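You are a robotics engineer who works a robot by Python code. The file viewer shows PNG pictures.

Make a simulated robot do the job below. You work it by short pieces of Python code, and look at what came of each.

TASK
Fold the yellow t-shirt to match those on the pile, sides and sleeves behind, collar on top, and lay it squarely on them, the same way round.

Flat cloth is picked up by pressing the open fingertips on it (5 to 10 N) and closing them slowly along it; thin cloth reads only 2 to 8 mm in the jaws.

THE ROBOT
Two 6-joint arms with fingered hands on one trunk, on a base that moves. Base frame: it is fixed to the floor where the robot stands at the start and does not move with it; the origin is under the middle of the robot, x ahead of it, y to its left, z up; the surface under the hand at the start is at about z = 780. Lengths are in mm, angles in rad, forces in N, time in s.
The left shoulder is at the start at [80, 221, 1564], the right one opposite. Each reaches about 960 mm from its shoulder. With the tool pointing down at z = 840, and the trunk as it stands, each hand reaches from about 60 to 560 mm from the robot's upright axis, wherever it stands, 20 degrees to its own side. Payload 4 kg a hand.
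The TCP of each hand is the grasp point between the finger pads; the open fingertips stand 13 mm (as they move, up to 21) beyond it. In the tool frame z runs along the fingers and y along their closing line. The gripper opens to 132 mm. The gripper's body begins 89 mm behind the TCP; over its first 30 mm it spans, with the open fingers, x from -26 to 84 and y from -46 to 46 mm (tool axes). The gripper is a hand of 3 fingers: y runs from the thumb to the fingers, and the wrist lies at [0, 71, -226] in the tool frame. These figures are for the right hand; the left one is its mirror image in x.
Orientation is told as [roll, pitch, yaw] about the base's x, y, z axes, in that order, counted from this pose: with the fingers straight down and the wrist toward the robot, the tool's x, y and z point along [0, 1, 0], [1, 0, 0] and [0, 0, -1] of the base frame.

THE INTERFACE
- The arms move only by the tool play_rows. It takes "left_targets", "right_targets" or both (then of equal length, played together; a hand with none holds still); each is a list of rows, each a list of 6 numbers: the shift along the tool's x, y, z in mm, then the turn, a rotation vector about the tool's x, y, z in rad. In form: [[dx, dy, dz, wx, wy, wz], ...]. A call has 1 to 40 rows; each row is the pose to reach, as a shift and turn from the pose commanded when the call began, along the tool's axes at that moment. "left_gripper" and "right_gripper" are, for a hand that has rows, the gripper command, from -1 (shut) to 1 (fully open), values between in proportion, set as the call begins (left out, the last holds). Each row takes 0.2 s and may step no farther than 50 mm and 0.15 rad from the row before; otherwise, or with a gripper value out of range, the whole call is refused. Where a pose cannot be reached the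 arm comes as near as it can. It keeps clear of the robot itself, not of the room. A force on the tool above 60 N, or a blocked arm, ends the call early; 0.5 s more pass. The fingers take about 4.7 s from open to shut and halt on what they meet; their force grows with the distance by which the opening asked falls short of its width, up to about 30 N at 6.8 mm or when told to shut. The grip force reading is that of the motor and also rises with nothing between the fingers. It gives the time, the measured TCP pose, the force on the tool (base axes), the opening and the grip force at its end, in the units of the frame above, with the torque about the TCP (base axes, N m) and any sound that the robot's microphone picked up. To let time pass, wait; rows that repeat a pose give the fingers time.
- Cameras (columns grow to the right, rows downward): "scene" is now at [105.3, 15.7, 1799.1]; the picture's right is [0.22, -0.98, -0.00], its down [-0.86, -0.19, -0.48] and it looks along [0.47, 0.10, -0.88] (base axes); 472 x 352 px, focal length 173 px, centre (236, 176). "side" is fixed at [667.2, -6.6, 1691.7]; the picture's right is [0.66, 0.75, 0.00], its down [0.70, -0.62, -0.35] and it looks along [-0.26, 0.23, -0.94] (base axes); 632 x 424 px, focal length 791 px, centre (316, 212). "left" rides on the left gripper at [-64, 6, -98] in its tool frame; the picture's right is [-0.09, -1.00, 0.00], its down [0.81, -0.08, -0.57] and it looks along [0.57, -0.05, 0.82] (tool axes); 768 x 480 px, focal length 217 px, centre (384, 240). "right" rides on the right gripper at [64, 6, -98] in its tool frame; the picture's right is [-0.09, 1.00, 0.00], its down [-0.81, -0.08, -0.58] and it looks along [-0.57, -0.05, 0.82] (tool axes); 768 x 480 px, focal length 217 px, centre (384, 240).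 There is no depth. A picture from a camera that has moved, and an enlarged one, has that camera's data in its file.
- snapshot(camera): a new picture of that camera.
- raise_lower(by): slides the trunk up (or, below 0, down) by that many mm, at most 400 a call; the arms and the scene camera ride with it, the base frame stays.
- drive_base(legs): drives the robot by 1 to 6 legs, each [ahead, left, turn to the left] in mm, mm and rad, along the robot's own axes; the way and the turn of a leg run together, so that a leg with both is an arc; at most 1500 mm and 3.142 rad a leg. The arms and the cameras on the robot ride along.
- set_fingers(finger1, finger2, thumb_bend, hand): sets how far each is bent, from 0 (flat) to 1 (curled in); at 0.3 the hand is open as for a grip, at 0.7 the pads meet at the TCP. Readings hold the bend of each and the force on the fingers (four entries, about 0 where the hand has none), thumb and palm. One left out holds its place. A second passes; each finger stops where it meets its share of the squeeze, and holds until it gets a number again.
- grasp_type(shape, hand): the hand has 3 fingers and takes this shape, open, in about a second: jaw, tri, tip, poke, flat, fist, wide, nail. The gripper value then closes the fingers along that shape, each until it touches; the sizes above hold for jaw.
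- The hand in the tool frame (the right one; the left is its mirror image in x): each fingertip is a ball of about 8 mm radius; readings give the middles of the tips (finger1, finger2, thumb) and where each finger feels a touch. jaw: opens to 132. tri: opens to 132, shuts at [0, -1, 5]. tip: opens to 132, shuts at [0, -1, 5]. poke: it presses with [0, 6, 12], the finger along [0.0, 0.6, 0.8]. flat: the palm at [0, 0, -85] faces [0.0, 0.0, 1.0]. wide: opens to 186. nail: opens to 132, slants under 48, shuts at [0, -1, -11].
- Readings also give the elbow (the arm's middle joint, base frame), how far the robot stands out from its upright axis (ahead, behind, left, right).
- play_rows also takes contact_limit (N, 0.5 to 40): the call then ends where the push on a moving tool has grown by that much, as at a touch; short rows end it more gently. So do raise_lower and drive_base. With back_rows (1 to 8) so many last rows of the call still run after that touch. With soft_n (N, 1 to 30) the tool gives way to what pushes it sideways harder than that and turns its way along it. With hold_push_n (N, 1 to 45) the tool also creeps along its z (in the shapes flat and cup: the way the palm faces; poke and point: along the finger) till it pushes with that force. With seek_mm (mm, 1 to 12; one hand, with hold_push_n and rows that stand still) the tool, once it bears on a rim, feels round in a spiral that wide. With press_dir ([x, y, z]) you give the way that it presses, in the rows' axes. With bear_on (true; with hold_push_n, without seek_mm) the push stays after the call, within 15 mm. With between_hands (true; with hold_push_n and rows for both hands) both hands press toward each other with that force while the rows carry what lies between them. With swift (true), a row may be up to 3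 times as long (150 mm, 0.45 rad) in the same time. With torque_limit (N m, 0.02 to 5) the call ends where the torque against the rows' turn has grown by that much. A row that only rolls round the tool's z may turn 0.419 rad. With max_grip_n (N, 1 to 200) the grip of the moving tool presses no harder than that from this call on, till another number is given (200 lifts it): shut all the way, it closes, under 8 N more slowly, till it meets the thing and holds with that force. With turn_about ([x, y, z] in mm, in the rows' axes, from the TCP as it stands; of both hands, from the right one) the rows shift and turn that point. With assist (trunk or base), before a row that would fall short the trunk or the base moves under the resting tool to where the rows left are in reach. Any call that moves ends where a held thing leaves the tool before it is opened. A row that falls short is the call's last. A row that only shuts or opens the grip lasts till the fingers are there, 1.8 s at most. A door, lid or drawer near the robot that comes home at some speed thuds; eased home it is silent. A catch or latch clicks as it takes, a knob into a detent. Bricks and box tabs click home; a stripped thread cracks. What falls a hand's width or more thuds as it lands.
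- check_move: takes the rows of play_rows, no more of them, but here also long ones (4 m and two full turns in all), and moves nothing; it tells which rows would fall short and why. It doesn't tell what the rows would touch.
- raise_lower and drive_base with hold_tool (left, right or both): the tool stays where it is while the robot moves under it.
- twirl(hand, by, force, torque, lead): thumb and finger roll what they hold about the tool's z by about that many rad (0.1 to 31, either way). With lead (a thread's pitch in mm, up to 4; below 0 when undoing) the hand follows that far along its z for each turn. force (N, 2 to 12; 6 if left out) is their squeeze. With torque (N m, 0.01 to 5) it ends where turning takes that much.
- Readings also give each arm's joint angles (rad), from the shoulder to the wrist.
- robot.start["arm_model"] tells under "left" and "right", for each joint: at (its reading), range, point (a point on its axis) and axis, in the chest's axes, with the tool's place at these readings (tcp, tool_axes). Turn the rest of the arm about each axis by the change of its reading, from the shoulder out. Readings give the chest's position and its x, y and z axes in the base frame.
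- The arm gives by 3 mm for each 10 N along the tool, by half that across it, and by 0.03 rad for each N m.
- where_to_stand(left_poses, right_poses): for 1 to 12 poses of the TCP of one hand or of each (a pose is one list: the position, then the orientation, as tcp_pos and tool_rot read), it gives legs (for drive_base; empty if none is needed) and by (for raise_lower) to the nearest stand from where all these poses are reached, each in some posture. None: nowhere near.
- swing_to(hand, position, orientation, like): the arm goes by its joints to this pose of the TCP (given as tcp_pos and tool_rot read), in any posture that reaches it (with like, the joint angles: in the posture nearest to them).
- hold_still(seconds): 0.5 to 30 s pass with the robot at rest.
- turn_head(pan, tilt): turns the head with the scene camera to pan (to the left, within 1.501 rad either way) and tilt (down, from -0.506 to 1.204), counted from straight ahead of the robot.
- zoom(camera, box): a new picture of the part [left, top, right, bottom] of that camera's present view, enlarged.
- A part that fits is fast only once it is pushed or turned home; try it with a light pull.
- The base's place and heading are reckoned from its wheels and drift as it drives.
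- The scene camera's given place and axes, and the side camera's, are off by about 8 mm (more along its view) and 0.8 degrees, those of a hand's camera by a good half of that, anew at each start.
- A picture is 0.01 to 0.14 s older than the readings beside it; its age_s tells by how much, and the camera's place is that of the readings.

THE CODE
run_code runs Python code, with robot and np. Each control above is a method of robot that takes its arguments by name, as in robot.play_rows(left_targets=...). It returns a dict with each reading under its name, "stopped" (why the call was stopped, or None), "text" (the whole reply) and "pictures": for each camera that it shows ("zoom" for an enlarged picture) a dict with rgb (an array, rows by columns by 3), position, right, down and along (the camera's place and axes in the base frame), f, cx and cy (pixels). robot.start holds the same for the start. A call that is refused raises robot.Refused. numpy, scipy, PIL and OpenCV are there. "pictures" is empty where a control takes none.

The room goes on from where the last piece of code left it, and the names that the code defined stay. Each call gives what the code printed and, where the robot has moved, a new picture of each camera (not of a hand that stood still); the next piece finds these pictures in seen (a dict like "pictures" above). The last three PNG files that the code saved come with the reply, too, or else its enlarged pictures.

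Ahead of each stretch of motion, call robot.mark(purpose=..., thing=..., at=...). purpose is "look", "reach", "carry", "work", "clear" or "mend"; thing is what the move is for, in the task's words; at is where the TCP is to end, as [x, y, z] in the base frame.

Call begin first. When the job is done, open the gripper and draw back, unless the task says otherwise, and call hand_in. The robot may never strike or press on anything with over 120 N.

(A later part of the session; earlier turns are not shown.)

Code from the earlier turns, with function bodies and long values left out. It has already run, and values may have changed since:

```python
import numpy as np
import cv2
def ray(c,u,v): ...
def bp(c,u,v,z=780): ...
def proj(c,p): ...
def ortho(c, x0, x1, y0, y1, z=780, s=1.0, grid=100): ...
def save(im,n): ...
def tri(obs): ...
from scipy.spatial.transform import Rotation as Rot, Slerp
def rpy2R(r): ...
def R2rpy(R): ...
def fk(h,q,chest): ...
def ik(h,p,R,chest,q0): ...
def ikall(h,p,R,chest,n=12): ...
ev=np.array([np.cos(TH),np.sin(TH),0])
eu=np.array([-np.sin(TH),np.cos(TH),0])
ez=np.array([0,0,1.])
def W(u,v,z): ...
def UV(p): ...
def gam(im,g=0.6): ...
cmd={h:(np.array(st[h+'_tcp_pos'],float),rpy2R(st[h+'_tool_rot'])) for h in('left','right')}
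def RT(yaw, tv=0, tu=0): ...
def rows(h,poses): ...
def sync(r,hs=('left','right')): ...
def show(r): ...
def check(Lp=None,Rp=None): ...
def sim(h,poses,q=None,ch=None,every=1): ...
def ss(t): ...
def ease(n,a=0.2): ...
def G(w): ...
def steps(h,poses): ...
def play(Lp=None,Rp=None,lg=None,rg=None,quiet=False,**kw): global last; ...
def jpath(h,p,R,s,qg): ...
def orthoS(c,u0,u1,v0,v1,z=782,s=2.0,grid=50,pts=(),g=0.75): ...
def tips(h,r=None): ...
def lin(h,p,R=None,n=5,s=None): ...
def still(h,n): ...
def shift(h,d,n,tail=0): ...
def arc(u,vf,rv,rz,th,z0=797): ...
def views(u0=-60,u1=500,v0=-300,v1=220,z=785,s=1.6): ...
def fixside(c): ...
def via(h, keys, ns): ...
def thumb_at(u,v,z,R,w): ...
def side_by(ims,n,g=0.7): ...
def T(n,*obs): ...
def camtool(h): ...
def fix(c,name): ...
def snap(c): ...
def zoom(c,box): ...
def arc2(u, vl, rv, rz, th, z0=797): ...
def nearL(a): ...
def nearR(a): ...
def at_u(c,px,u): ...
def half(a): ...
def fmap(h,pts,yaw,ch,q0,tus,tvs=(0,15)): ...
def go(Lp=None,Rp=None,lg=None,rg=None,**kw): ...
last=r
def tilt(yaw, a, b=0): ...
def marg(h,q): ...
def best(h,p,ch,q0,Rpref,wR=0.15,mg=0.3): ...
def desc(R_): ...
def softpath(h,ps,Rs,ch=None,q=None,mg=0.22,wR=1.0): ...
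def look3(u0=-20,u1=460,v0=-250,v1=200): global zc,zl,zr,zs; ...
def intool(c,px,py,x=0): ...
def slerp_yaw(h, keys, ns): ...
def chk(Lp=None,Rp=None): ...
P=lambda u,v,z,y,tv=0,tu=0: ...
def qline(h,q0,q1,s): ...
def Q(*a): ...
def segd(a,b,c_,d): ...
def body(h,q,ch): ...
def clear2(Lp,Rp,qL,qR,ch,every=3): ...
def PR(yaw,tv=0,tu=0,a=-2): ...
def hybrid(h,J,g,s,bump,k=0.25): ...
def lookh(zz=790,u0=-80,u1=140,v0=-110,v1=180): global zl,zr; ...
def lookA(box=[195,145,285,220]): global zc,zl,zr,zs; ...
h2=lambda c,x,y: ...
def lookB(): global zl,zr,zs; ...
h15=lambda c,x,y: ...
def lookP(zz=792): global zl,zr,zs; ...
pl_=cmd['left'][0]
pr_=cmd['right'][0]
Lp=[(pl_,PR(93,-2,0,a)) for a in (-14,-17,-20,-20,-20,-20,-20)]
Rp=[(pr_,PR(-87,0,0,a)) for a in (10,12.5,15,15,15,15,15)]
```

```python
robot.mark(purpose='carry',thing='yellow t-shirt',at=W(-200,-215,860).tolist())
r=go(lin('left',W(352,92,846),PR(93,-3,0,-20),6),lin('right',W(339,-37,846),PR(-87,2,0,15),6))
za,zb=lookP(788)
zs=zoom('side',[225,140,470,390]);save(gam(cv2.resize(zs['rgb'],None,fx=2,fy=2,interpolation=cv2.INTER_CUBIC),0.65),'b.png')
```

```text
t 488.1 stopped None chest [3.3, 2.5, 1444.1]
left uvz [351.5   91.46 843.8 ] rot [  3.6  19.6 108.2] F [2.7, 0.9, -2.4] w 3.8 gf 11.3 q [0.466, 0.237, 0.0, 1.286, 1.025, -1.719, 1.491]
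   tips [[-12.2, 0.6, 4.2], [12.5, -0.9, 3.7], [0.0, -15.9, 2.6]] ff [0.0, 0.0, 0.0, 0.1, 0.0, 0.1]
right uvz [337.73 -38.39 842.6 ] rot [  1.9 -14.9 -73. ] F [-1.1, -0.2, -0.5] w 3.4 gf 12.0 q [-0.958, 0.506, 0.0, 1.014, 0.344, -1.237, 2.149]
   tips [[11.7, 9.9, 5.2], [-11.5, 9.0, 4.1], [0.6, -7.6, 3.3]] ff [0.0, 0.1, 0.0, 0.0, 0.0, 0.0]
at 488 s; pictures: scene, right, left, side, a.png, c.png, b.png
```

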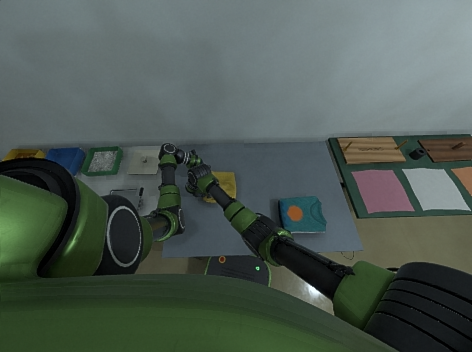

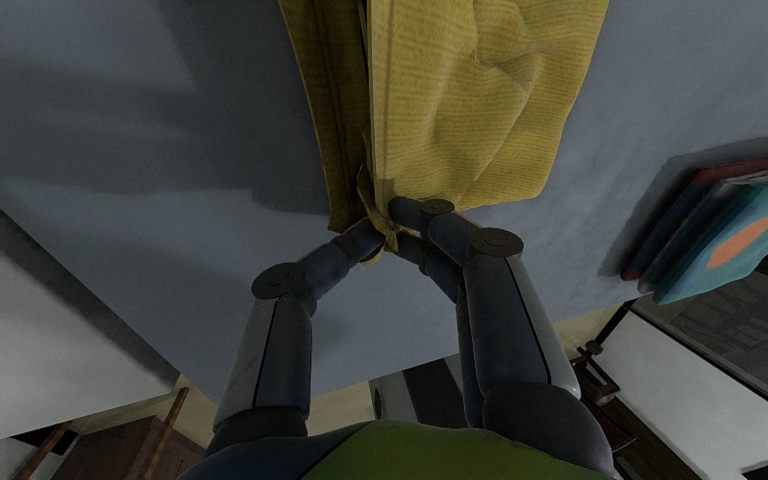

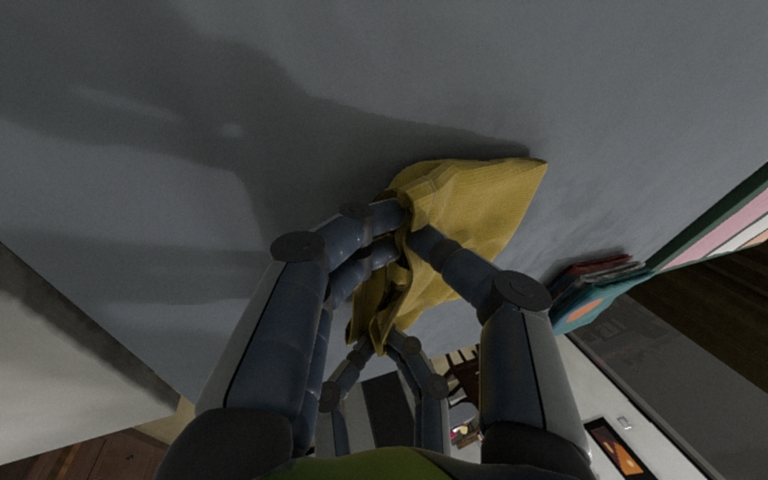

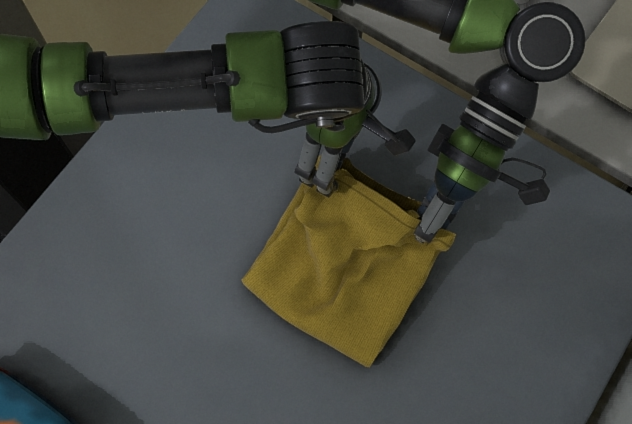

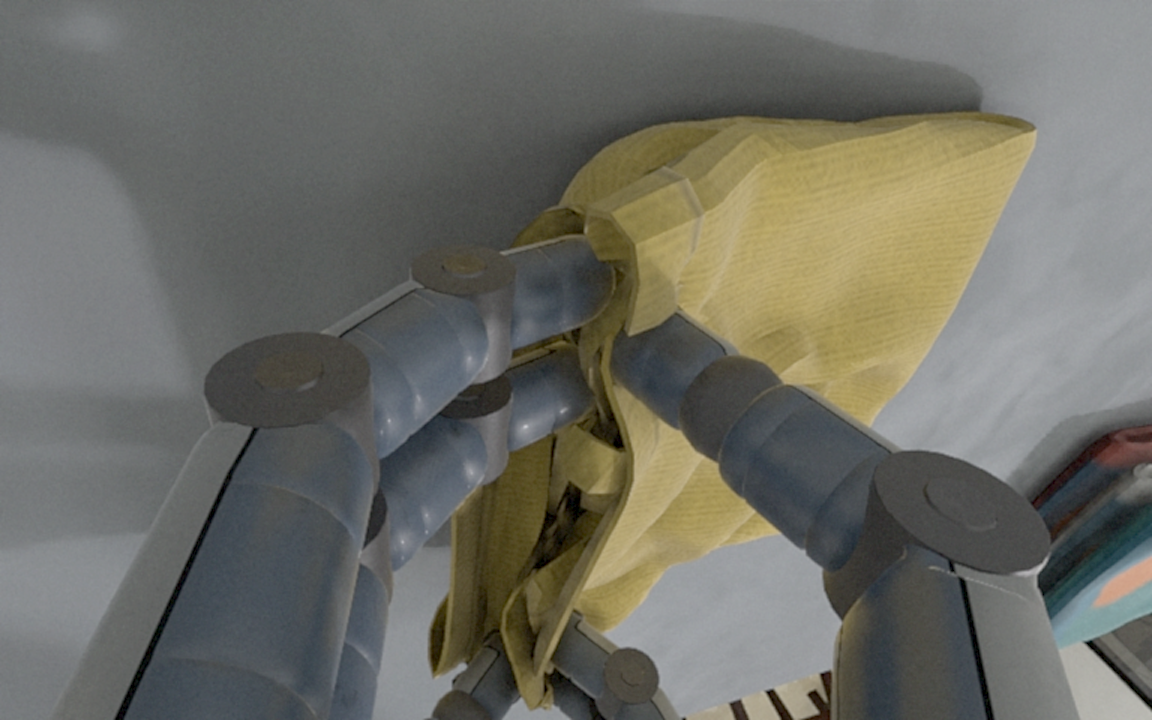

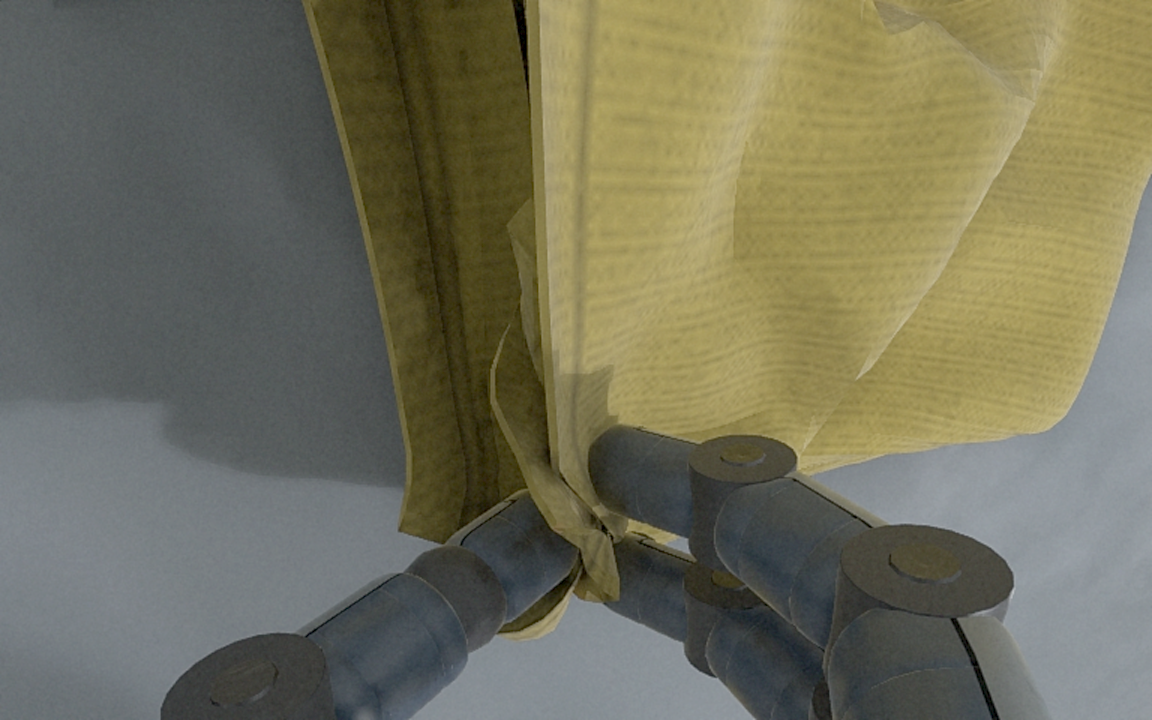

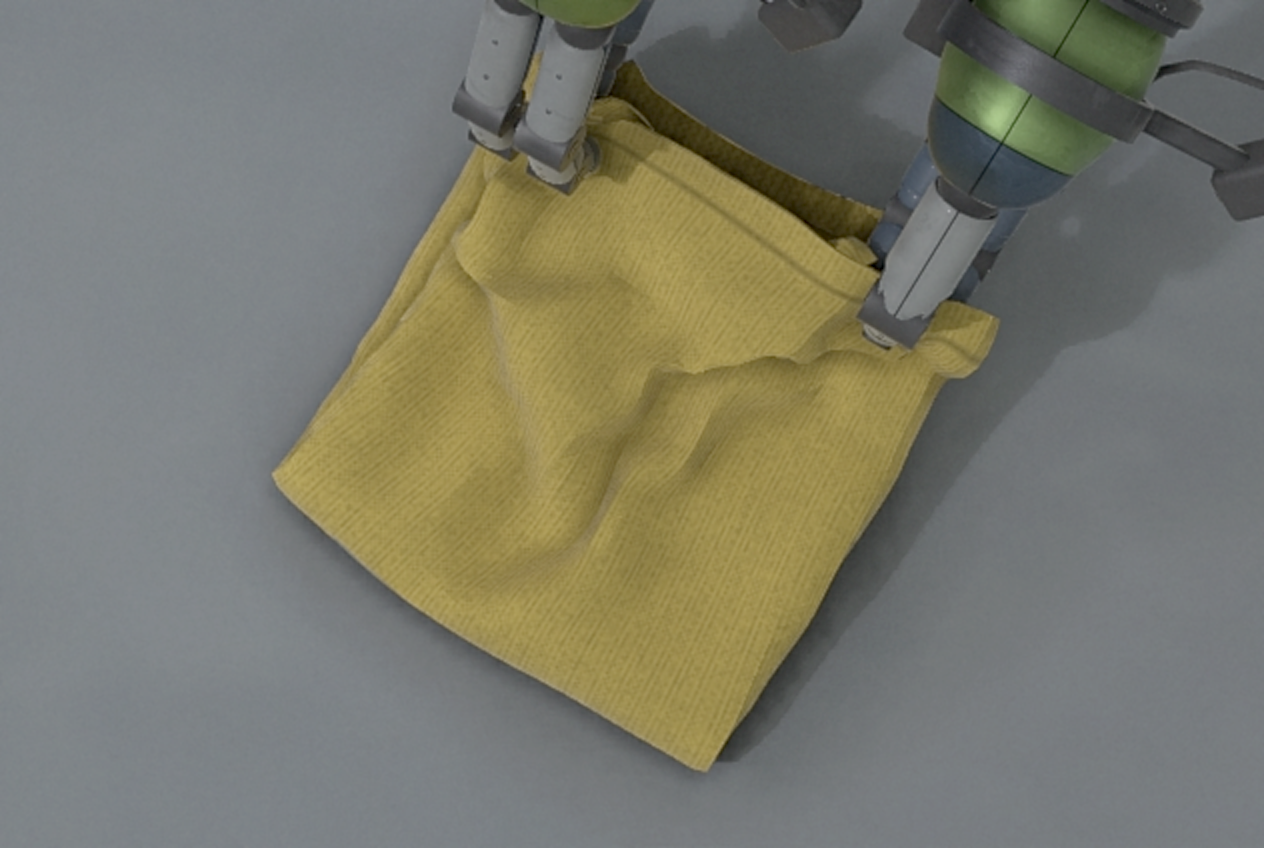

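```python
ch=np.array(last['chest position']);qL=np.array(last['left_joint angles']);qR=np.array(last['right_joint angles'])
def plan(sh,dz,tl=55,tr=55,ev_=1):
    # lift and carry from the present stand
    KL=[P(300,80,950,92,-3,-10),P(225,30,1020,91,-3,0),P(-30+sh,-88,1025,90,-3,0)]
    KR=[P(292,-50,950,-88,2,-8),P(222,-100,1020,-89,2,0),P(-30+sh,-218,1025,-90,2,0)]
    print('--- shift',sh,'dz',dz)
    a,b=clear2(KL,KR,qL,qR,ch,1)
    c2=ch-eu*sh+ez*dz
    KL=[P(-30,-88,1025,90,-3,0),P(-45,-88,995,90,-3,8),P(-140,-88,945,90,-3,tl*.6),P(-205,-88,860,90,-3,tl),P(-260,-88,885,90,-3,tl)]
    KR=[P(-30,-218,1025,-90,2,0),P(-45,-218,995,-90,2,8),P(-140,-218,945,-90,2,tr*.6),P(-205,-218,860,-90,2,tr),P(-260,-218,885,-90,2,tr)]
    clear2(KL,KR,a,b,c2,1)
plan(200,0)
plan(200,60)
```

```text
--- shift 200 dz 0
0 err 0 0 [ 0.28  0.21  1.69  0.91 -1.81  1.87] [-0.85  0.36  1.54  0.45 -1.56  2.21] clr 10 hand cam dq 0.40 0.52
1 err 0 0 [ 0.01  0.2   1.97  0.73 -1.9   2.19] [-0.72  0.18  1.99  0.62 -1.76  2.26] clr 9 hand cam dq 0.32 0.45
2 err 0 0 [-0.25 -0.02  2.25  0.65 -1.83  2.39] [-0.75 -0.14  2.38  0.6  -1.79  2.33] clr 9 hand cam dq 0.28 0.38
worst (np.float64(8.928762787606402), 'hand', 'cam', 2)
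0 err 0 0 [-0.25 -0.02  2.25  0.65 -1.83  2.39] [-0.75 -0.14  2.38  0.6  -1.79  2.33] clr 9 hand cam dq 0.00 0.00
1 err 0 0 [-0.36  0.01  2.14  0.49 -1.82  2.41] [-0.59 -0.25  2.34  0.77 -1.67  2.15] clr 9 hand cam dq 0.16 0.18
2 err 0 0 [-0.7   0.32  1.57  0.12 -1.82  2.56] [ 0.1  -0.32  2.05  1.31 -1.94  1.6 ] clr 7 hand cam dq 0.57 0.69
3 err 7 47 [-0.84  0.89  0.21 -0.07 -1.34  2.67] [ 0.35 -0.2   1.52  1.44 -2.01  1.3 ] clr -3 hand cam dq 1.36 0.53
4 err 26 77 [-0.88  0.96  0.21 -0.06 -1.33  2.69] [ 0.46 -0.18  1.61  1.44 -2.01  1.4 ] clr -15 hand cam dq 0.06 0.11
worst (np.float64(-14.775092699034879), 'hand', 'cam', 4)
--- shift 200 dz 60
0 err 0 0 [ 0.28  0.21  1.69  0.91 -1.81  1.87] [-0.85  0.36  1.54  0.45 -1.56  2.21] clr 10 hand cam dq 0.40 0.52
1 err 0 0 [ 0.01  0.2   1.97  0.73 -1.9   2.19] [-0.72  0.18  1.99  0.62 -1.76  2.26] clr 9 hand cam dq 0.32 0.45
2 err 0 0 [-0.25 -0.02  2.25  0.65 -1.83  2.39] [-0.75 -0.14  2.38  0.6  -1.79  2.33] clr 9 hand cam dq 0.28 0.38
worst (np.float64(8.928762787606402), 'hand', 'cam', 2)
0 err 0 0 [-0.25 -0.09  2.14  0.63 -1.68  2.27] [-0.75 -0.22  2.26  0.59 -1.62  2.21] clr 9 hand cam dq 0.15 0.17
1 err 0 0 [-0.37 -0.05  2.02  0.48 -1.66  2.32] [-0.59 -0.31  2.2   0.77 -1.53  2.01] clr 9 hand cam dq 0.15 0.20
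2 err 0 0 [-0.7   0.3   1.42  0.12 -1.65  2.54] [ 0.1  -0.31  1.87  1.26 -1.89  1.43] clr 7 hand cam dq 0.60 0.69
3 err 29 40 [-0.84  0.82  0.21 -0.07 -1.19  2.66] [ 0.36 -0.1   1.23  1.33 -2.01  1.07] clr -8 hand cam dq 1.21 0.64
4 err 46 70 [-0.88  0.89  0.21 -0.05 -1.19  2.68] [ 0.46 -0.11  1.35  1.31 -2.01  1.18] clr -14 hand cam dq 0.06 0.12
worst (np.float64(-13.82133430497776), 'hand', 'cam', 4)
at 488 s; pictures: none, as the robot has not moved
```

```python
def maxtilt(h,p,yaw,tv,c2,q0):
    q=q0;best_=None
    for tu in range(0,75,5):
        qq,e=ik(h,W(*p),RT(yaw,tv,tu),c2,q)
        if e>1 or qq[3]<0.45 or abs(qq[5])>1.96 or abs(qq[6])>2.95: break
        q=qq;best_=tu
    return best_
for sh in (150,200,240):
  for dz in (60,0,-60,-120):
    c2=ch-eu*sh+ez*dz
    print(sh,dz,'L',[maxtilt('left',(-210,-88,860),y,tv,c2,Q(-.6,.3,1.5,.3,-1.6,2.4)) for y,tv in((90,-3),(90,10),(70,0),(110,0))],
      'R',[maxtilt('right',(-210,-218,860),y,tv,c2,Q(-.2,-.2,1.8,1,-1.6,1.6)) for y,tv in((-90,2),(-90,15),(-90,25),(-70,5),(-110,5),(-120,15))])
```

```text
150 60 L [30, 35, 25, 10] R [15, 20, 20, 0, 30, 35]
150 0 L [35, 40, 35, 10] R [5, 10, 15, None, 25, 30]
150 -60 L [45, 50, 40, 10] R [None, 5, 10, None, 15, 25]
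150 -120 L [50, 55, 50, 10] R [None, None, 0, None, 5, 20]
200 60 L [40, 40, 35, 25] R [25, 25, 30, 15, 40, 45]
200 0 L [45, 50, 45, 30] R [15, 20, 25, 0, 35, 45]
200 -60 L [55, 60, 55, 50] R [5, 15, 20, None, 30, 40]
200 -120 L [65, 65, 60, 65] R [None, 5, 15, None, 25, 40]
240 60 L [45, 50, 45, 35] R [35, 35, 35, 20, 50, 55]
240 0 L [55, 60, 55, 45] R [30, 30, 30, 10, 50, 55]
240 -60 L [65, 65, 60, 65] R [20, 25, 30, None, 50, 55]
240 -120 L [45, 70, 30, 70] R [5, 20, 25, None, 50, 60]
at 488 s; pictures: none, as the robot has not moved
```

```python
fk_0=fk if 'fk_0' not in globals() else fk_0
HD=[0.0]
def fk(h,q,chest):
    p,R,pts=fk_0(h,q,np.zeros(3));Z=Rot.from_rotvec([0,0,HD[0]]).as_matrix()
    return Z@p+chest,Z@R,pts@Z.T+chest
for sh,bk,tn in [(200,0,-15),(200,0,-25),(200,40,-20),(220,40,-20),(170,40,-30),(230,70,-15),(230,60,-25)]:
  HD[0]=np.radians(tn)
  for dz in (0,-50):
    c2=ch-eu*sh-ev*bk+ez*dz
    print(sh,bk,tn,dz,'L',[maxtilt('left',(-210,-88,860),y,tv,c2,Q(-.3,.3,1.5,.3,-1.6,2.4)) for y,tv in((90,-3),(75,0))],
      'R',[maxtilt('right',(-210,-218,860),y,tv,c2,Q(.1,-.2,1.8,1,-1.6,1.6)) for y,tv in((-90,2),(-90,15),(-105,8))])
HD[0]=0
zc=robot.zoom(camera='scene',box=[170,200,400,310])['pictures']['zoom']
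save(gam(cv2.resize(zc['rgb'],None,fx=2.5,fy=2.5,interpolation=cv2.INTER_CUBIC),0.6),'c.png')
```

```text
200 0 -15 0 L [60, 60] R [25, 30, 45]
200 0 -15 -50 L [65, 65] R [15, 25, 40]
200 0 -25 0 L [70, 65] R [30, 30, 45]
200 0 -25 -50 L [70, 70] R [15, 25, 45]
200 40 -20 0 L [60, 60] R [35, 35, 50]
200 40 -20 -50 L [70, 65] R [25, 30, 50]
220 40 -20 0 L [65, 60] R [40, 40, 55]
220 40 -20 -50 L [70, 70] R [35, 35, 55]
170 40 -30 0 L [65, 60] R [30, 30, 50]
170 40 -30 -50 L [70, 70] R [10, 25, 45]
230 70 -15 0 L [60, 55] R [45, 45, 60]
230 70 -15 -50 L [65, 65] R [45, 40, 65]
230 60 -25 0 L [70, 65] R [45, 45, 60]
230 60 -25 -50 L [70, 70] R [45, 45, 65]
at 488 s; pictures: c.png
```

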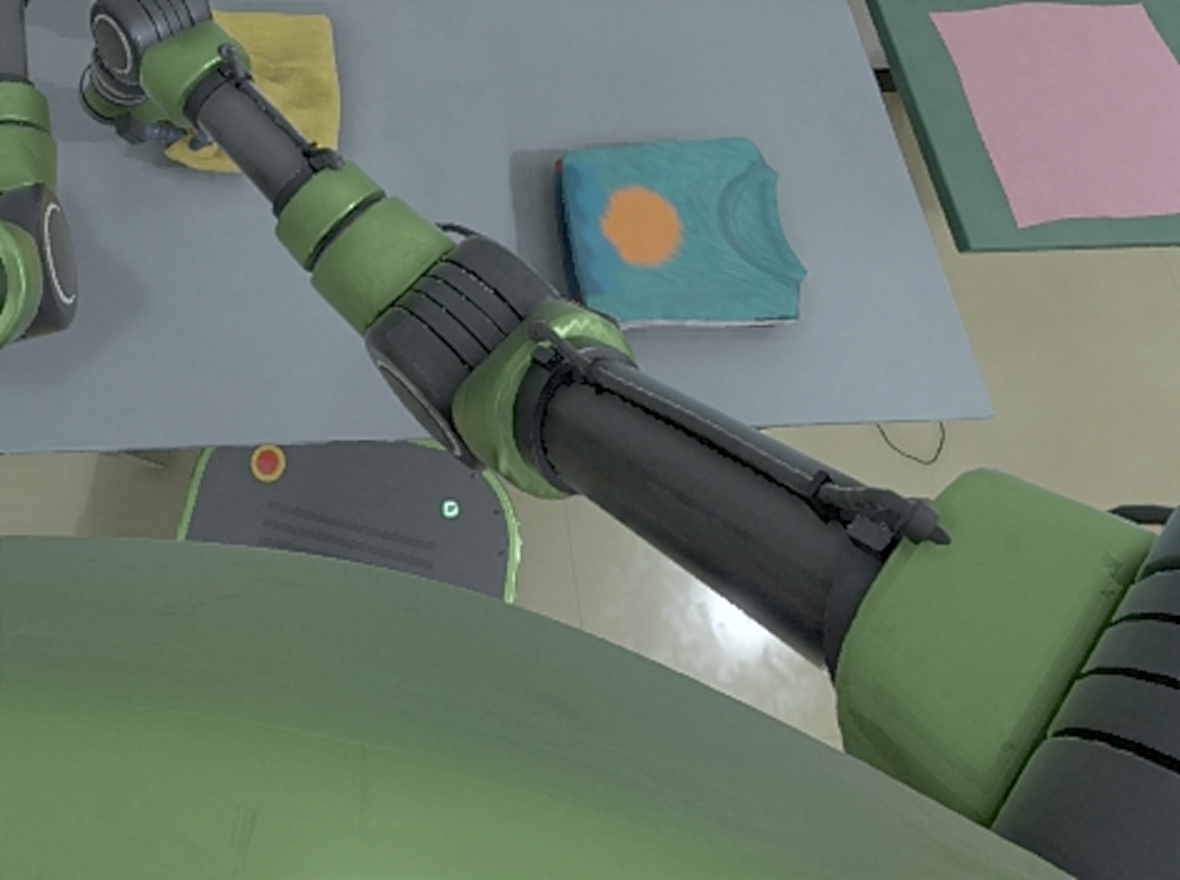

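```python
x_,y_,hd_=last['robot x, y, heading'];ax0=np.array([x_,y_,0.]);print(UV(ax0+ez*780),hd_)
dB=-eu*250-ev*70;tn=np.radians(-18);Z=Rot.from_rotvec([0,0,tn]).as_matrix()
def before(p,R): return (Z.T@(p-ax0-dB)+ax0,Z.T@R)
aL=(W(-15,-88,1028),PR(90,-4,0,0));aR=(W(-15,-218,1028),PR(-90,3,0,0))
bL=before(*aL);bR=before(*aR);print(UV(bL[0]),UV(bR[0]))
mL=(W(345,55,950),PR(97,-4,-10,0));mR=(W(325,-73,950),PR(-83,3,-8,0))
Lp=via('left',[mL,bL],[8,10]);Rp=via('right',[mR,bR],[8,10])
print(steps('left',Lp),steps('right',Rp))
a_,b_=clear2(Lp,Rp,qL,qR,ch,3)
chk(Lp,Rp)
HD[0]=tn;c2=Z@(ch-ax0)+ax0+dB
tl,tr=58,45
KL=[aL,P(-35,-88,995,90,-3,8),P(-140,-88,945,90,-3,tl*.6),P(-205,-88,860,90,-3,tl),P(-260,-88,885,90,-3,tl)]
KR=[aR,P(-35,-218,995,-90,2,8),P(-140,-218,945,-90,2,tr*.6),P(-205,-218,860,-90,2,tr),P(-260,-218,885,-90,2,tr-10)]
clear2(KL,KR,a_,b_,c2,1);HD[0]=0
```

```text
[ 196.01 -495.    780.  ] 0.002
[ 380.49  -53.4  1028.  ] [ 340.32 -177.03 1028.  ]
(np.float64(18.475361836522122), 0.03265268711078607) (np.float64(18.459441108295525), 0.03302174572584615)
0 err 0 0 [ 0.46  0.24  1.29  1.02 -1.72  1.5 ] [-0.95  0.51  1.02  0.35 -1.25  2.15] clr 11 hand cam dq 0.01 0.01
3 err 0 0 [ 0.43  0.19  1.49  0.98 -1.76  1.66] [-0.94  0.44  1.24  0.38 -1.38  2.17] clr 11 hand cam dq 0.08 0.09
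6 err 0 0 [ 0.39  0.15  1.71  0.93 -1.84  1.86] [-0.93  0.38  1.47  0.43 -1.52  2.19] clr 13 hand cam dq 0.07 0.07
9 err 0 0 [ 0.39  0.11  1.89  0.89 -1.91  1.98] [-0.94  0.34  1.63  0.48 -1.61  2.21] clr 13 hand cam dq 0.07 0.05
12 err 0 0 [ 0.4   0.03  2.1   0.85 -1.98  2.1 ] [-0.98  0.29  1.79  0.54 -1.69  2.23] clr 13 hand cam dq 0.07 0.05
14 err 2 0 [ 0.42 -0.03  2.22  0.82 -2.01  2.15] [-1.01  0.26  1.88  0.58 -1.72  2.25] clr 11 fore hand dq 0.06 0.04
15 err 5 0 [ 0.43 -0.05  2.27  0.81 -2.01  2.16] [-1.02  0.25  1.91  0.59 -1.73  2.25] clr 9 fore hand dq 0.05 0.03
16 err 7 0 [ 0.43 -0.07  2.3   0.8  -2.01  2.17] [-1.03  0.24  1.93  0.6  -1.74  2.26] clr 8 fore hand dq 0.03 0.02
17 err 8 0 [ 0.43 -0.08  2.31  0.8  -2.01  2.17] [-1.03  0.24  1.93  0.6  -1.74  2.26] clr 7 fore hand dq 0.01 0.01
worst (np.float64(7.279865703998851), 'fore', 'hand', 17)
left hand would fall short: row 16, 17, 18 (row 16: joint 5 at its end (1 is at the shoulder); short by 14.0 mm and 0.017 rad; no clear posture reaches the last pose from here; it does with the base -100.0 mm ahead and 0.0 to the left; with assist the robot looks for a place from which the rows are in reach)
left fingertips at the last pose, as now bent (base frame): [[391.0, 290.0, 1021.0], [371.0, 276.0, 1023.0], [390.0, 270.0, 1023.0]]
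right fingertips at the last pose, as now bent (base frame): [[285.0, 211.0, 1020.0], [265.0, 199.0, 1019.0], [266.0, 220.0, 1021.0]]
0 err 8 0 [ 0.43 -0.08  2.31  0.8  -2.01  2.17] [-1.03  0.24  1.93  0.6  -1.74  2.26] clr 7 fore hand dq 0.00 0.00
1 err 0 0 [ 0.27 -0.08  2.24  0.6  -1.96  2.17] [-0.92  0.15  1.91  0.76 -1.64  2.14] clr 9 hand cam dq 0.20 0.16
2 err 0 0 [-0.23  0.16  1.79  0.11 -1.92  2.4 ] [-0.5   0.03  1.78  1.19 -1.71  1.73] clr 8 hand cam dq 0.50 0.43
3 err 0 0 [-0.43  0.49  0.91 -0.13 -1.7   2.55] [-0.23  0.13  1.23  1.41 -1.87  1.29] clr 7 hand cam dq 0.88 0.55
4 err 0 0 [-0.48  0.67  0.68 -0.11 -1.65  2.61] [-0.16  0.12  1.42  1.28 -1.95  1.4 ] clr 13 hand cam dq 0.23 0.19
worst (np.float64(7.279865563273987), 'fore', 'hand', 0)
at 488 s; pictures: scene, side
```

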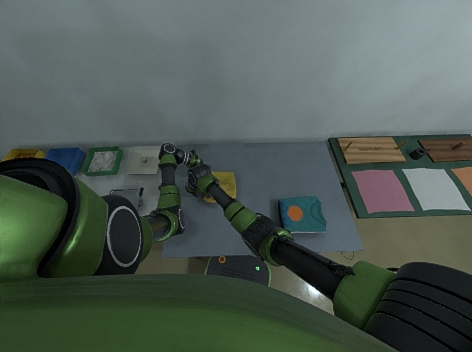

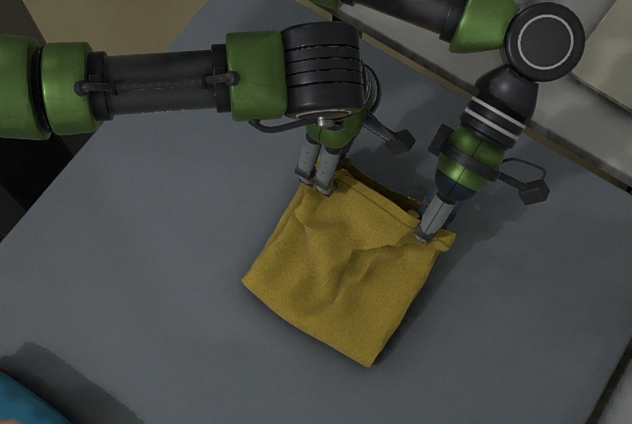

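```python
dB=-eu*250-ev*70;tn=np.radians(-16);Z=Rot.from_rotvec([0,0,tn]).as_matrix()
aL=(W(-5,-84,1003),PR(90,-2,4,0));aR=(W(-7,-214,1003),PR(-90,5,4,0))
bL=before(*aL);bR=before(*aR);print(UV(bL[0]),UV(bR[0]))
mL=(W(345,60,935),PR(97,-3,-10,0));mR=(W(326,-68,935),PR(-83,3,-8,0))
Lp=via('left',[mL,bL],[8,10]);Rp=via('right',[mR,bR],[8,10])
print(steps('left',Lp),steps('right',Rp))
a_,b_=clear2(Lp,Rp,qL,qR,ch,4)
chk(Lp,Rp)
```

```text
[ 375.68  -46.14 1003.  ] [ 337.93 -170.55 1003.  ]
(np.float64(17.4991402135312), 0.03737007286255721) (np.float64(16.60936834579094), 0.03732996766392804)
0 err 0 0 [ 0.46  0.24  1.29  1.03 -1.71  1.5 ] [-0.95  0.51  1.01  0.35 -1.25  2.15] clr 11 hand cam dq 0.01 0.01
4 err 0 0 [ 0.42  0.18  1.54  0.96 -1.77  1.7 ] [-0.94  0.43  1.29  0.39 -1.41  2.16] clr 10 hand cam dq 0.07 0.08
8 err 0 0 [ 0.38  0.13  1.78  0.88 -1.84  1.89] [-0.93  0.36  1.52  0.47 -1.54  2.17] clr 11 hand cam dq 0.05 0.05
12 err 0 0 [ 0.37  0.01  2.06  0.78 -1.93  2.03] [-0.96  0.25  1.77  0.57 -1.6   2.18] clr 12 hand cam dq 0.07 0.06
16 err 0 0 [ 0.36 -0.07  2.25  0.7  -1.99  2.1 ] [-0.99  0.18  1.92  0.63 -1.61  2.2 ] clr 13 hand cam dq 0.03 0.02
17 err 0 0 [ 0.36 -0.08  2.26  0.69 -1.99  2.1 ] [-1.    0.17  1.93  0.64 -1.61  2.2 ] clr 13 hand cam dq 0.01 0.01
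worst (np.float64(10.313210118859772), 'hand', 'cam', 4)
every row is in reach
left fingertips at the last pose, as now bent (base frame): [[399.0, 287.0, 996.0], [379.0, 274.0, 997.0], [397.0, 267.0, 997.0]]
right fingertips at the last pose, as now bent (base frame): [[292.0, 210.0, 995.0], [271.0, 199.0, 993.0], [273.0, 220.0, 997.0]]
at 488 s; pictures: scene, side
```

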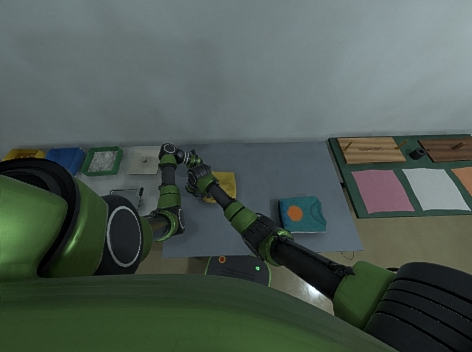

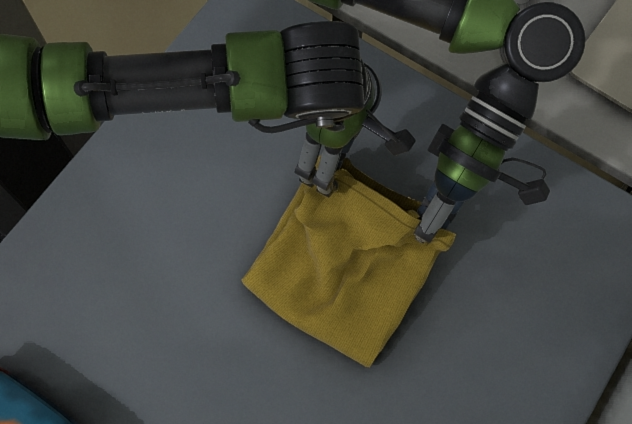

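```python
mL=(W(335,86,955),PR(94,-3,-10,0));mR=(W(322,-43,955),PR(-86,3,-8,0))
Lp=via('left',[mL,bL],[9,10]);Rp=via('right',[mR,bR],[9,10])
r=go(Lp,Rp)
zs=zoom('side',[150,0,470,330]);save(gam(cv2.resize(zs['rgb'],None,fx=2,fy=2,interpolation=cv2.INTER_CUBIC),0.65),'a.png')
zl=zoom('left',[234,100,564,380]);zr=zoom('right',[234,20,584,300]);side_by([zl['rgb'],zr['rgb']],'b.png',0.6)
zc=robot.zoom(camera='scene',box=[150,165,260,250])['pictures']['zoom']
save(gam(cv2.resize(zc['rgb'],None,fx=2,fy=2,interpolation=cv2.INTER_CUBIC),0.7),'c.png')
```

```text
t 492.4 stopped None chest [1.8, 1.3, 1444.1]
left uvz [ 374.78  -45.82 1000.8 ] rot [  2.1  -4.2 120.2] F [2.3, 0.5, -1.0] w 4.2 gf 12.1 q [0.365, -0.086, 0.0, 2.264, 0.691, -1.99, 2.098]
   tips [[-12.2, 0.6, 4.2], [12.5, -0.9, 3.7], [0.0, -15.9, 2.6]] ff [0.0, 0.0, 0.1, 0.0, 0.0, 0.0]
right uvz [ 335.9  -171.81  999.4 ] rot [  5.1   4.2 -59.4] F [0.5, -0.2, -0.7] w 3.0 gf 12.0 q [-1.0, 0.161, 0.0, 1.936, 0.634, -1.604, 2.192]
   tips [[11.4, 9.5, 4.9], [-11.5, 9.0, 4.1], [0.6, -7.6, 3.3]] ff [0.0, 0.0, 0.1, 0.1, 0.0, 0.0]
at 493 s; pictures: scene, right, left, side, a.png, b.png, c.png
```

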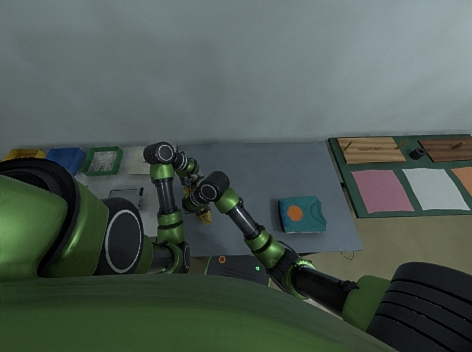

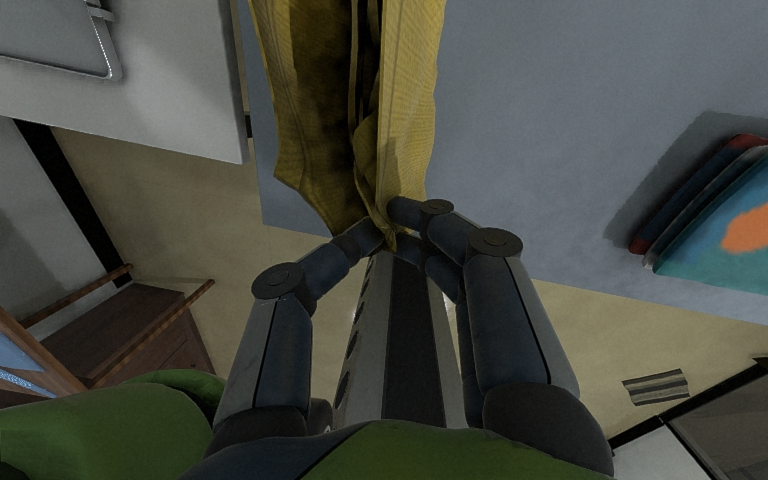

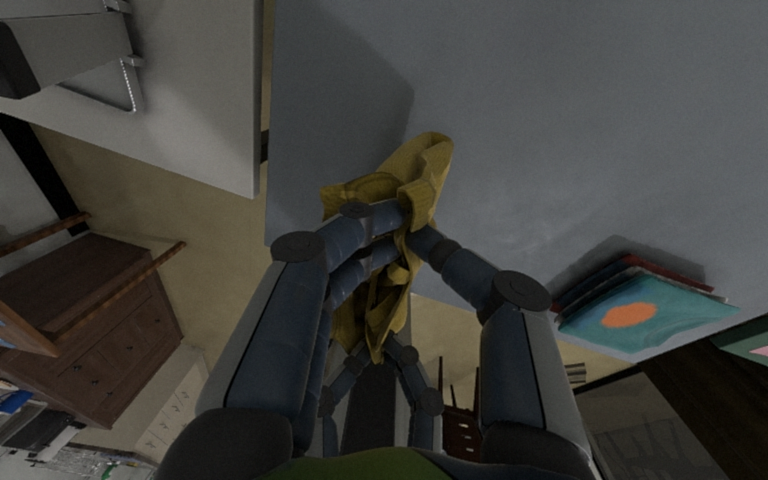

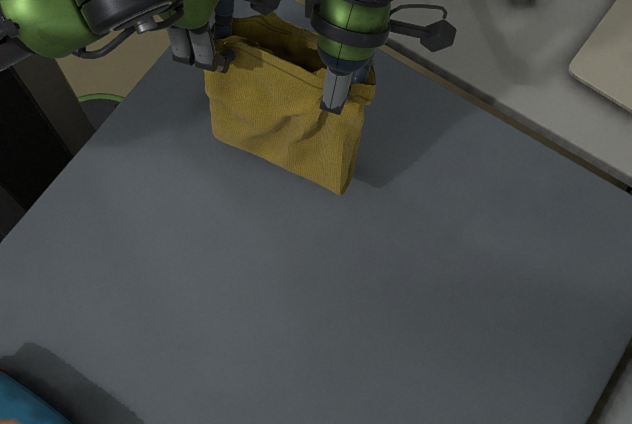

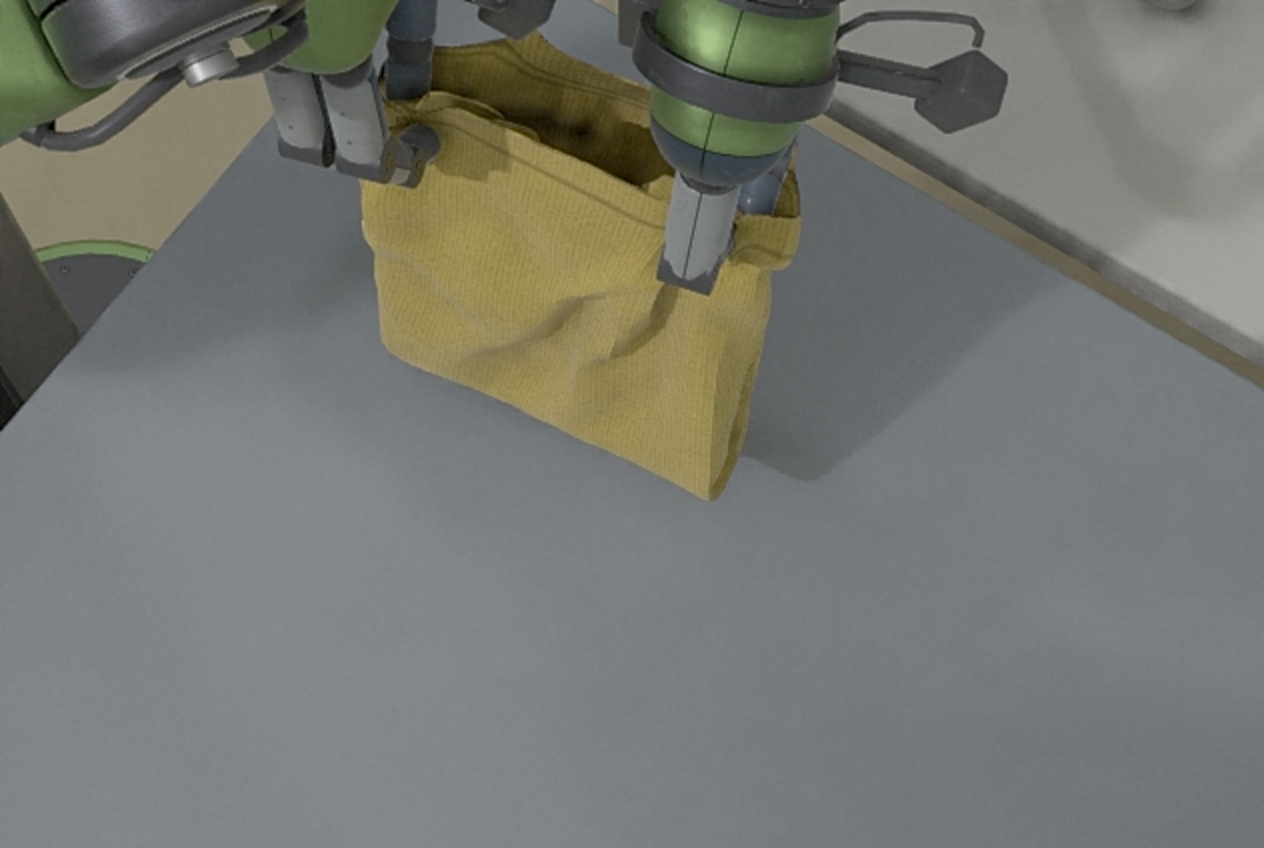

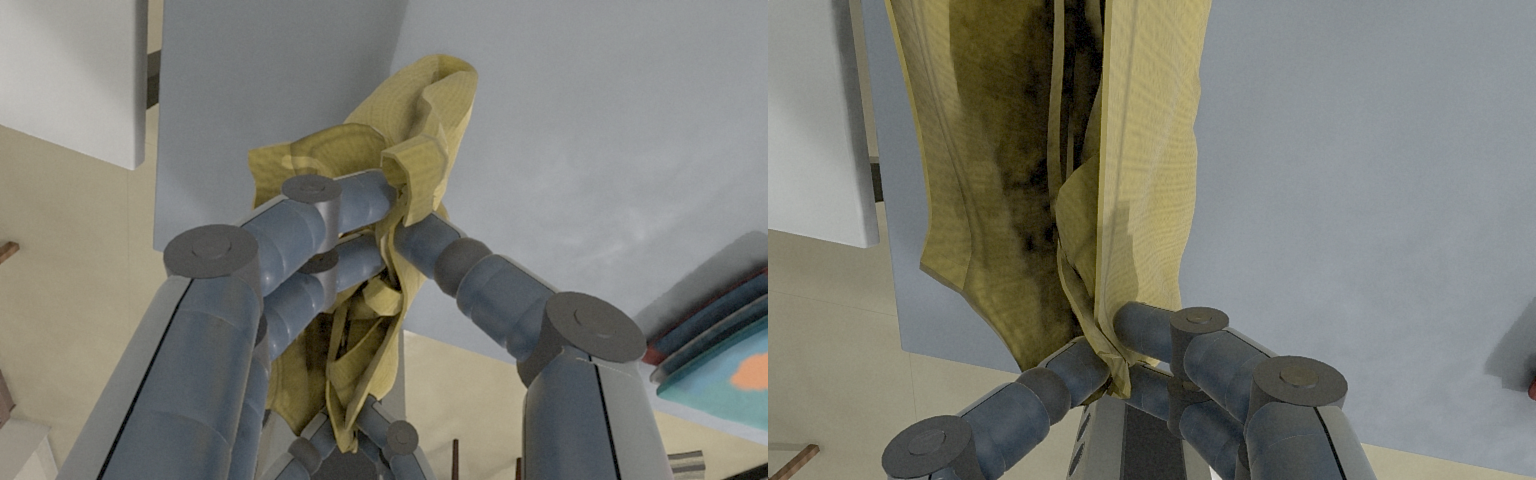

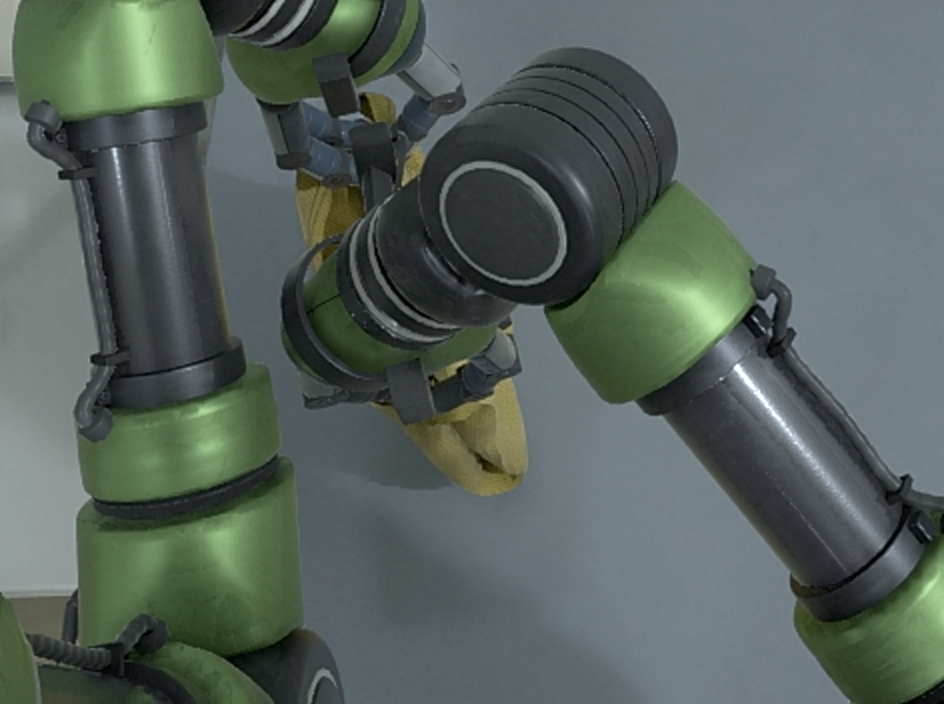

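```python
T('far bottom',h2(zs,714,498),(zl,462,62))
T('near neck',h2(zs,535,32),(zr,921-768,266))
for z in (800,815,830): print(z,UV(bp(zs,385/2,345/2,z)).round(),UV(bp(zs,714/2,498/2,z)).round())
print(UV(np.array(last['left_tcp_pos'])),UV(np.array(last['right_tcp_pos'])))
hm=tn/2;d=Rot.from_rotvec([0,0,-hd_-hm]).as_matrix()@dB/(np.sin(hm)/hm);print(d)
```

```text
far bottom [332.44 -13.01 825.5 ] [0.2, 0.2]
near neck [ 421.89 -168.    952.6 ] [0.0, 0.0]
800 [ 319. -193.  800.] [341. -18. 800.]
815 [ 314. -187.  815.] [336. -15. 815.]
830 [ 309. -181.  830.] [331. -12. 830.]
[ 374.78  -45.82 1000.8 ] [ 335.9  -171.81  999.4 ]
[  29.23 -258.82    0.  ]
at 493 s; pictures: none, as the robot has not moved
```

```python
zs=zoom('side',[195,0,305,80]);save(gam(cv2.resize(zs['rgb'],None,fx=2,fy=2,interpolation=cv2.INTER_CUBIC),0.55),'a.png')
zr=zoom('right',[260,130,460,280]);save(gam(cv2.resize(zr['rgb'],None,fx=1.5,fy=1.5,interpolation=cv2.INTER_CUBIC),0.5),'b.png')
zl=zoom('left',[300,140,460,380]);save(gam(cv2.resize(zl['rgb'],None,fx=2,fy=2,interpolation=cv2.INTER_CUBIC),0.5),'c.png')
```

```text
at 493 s; pictures: a.png, b.png, c.png
```

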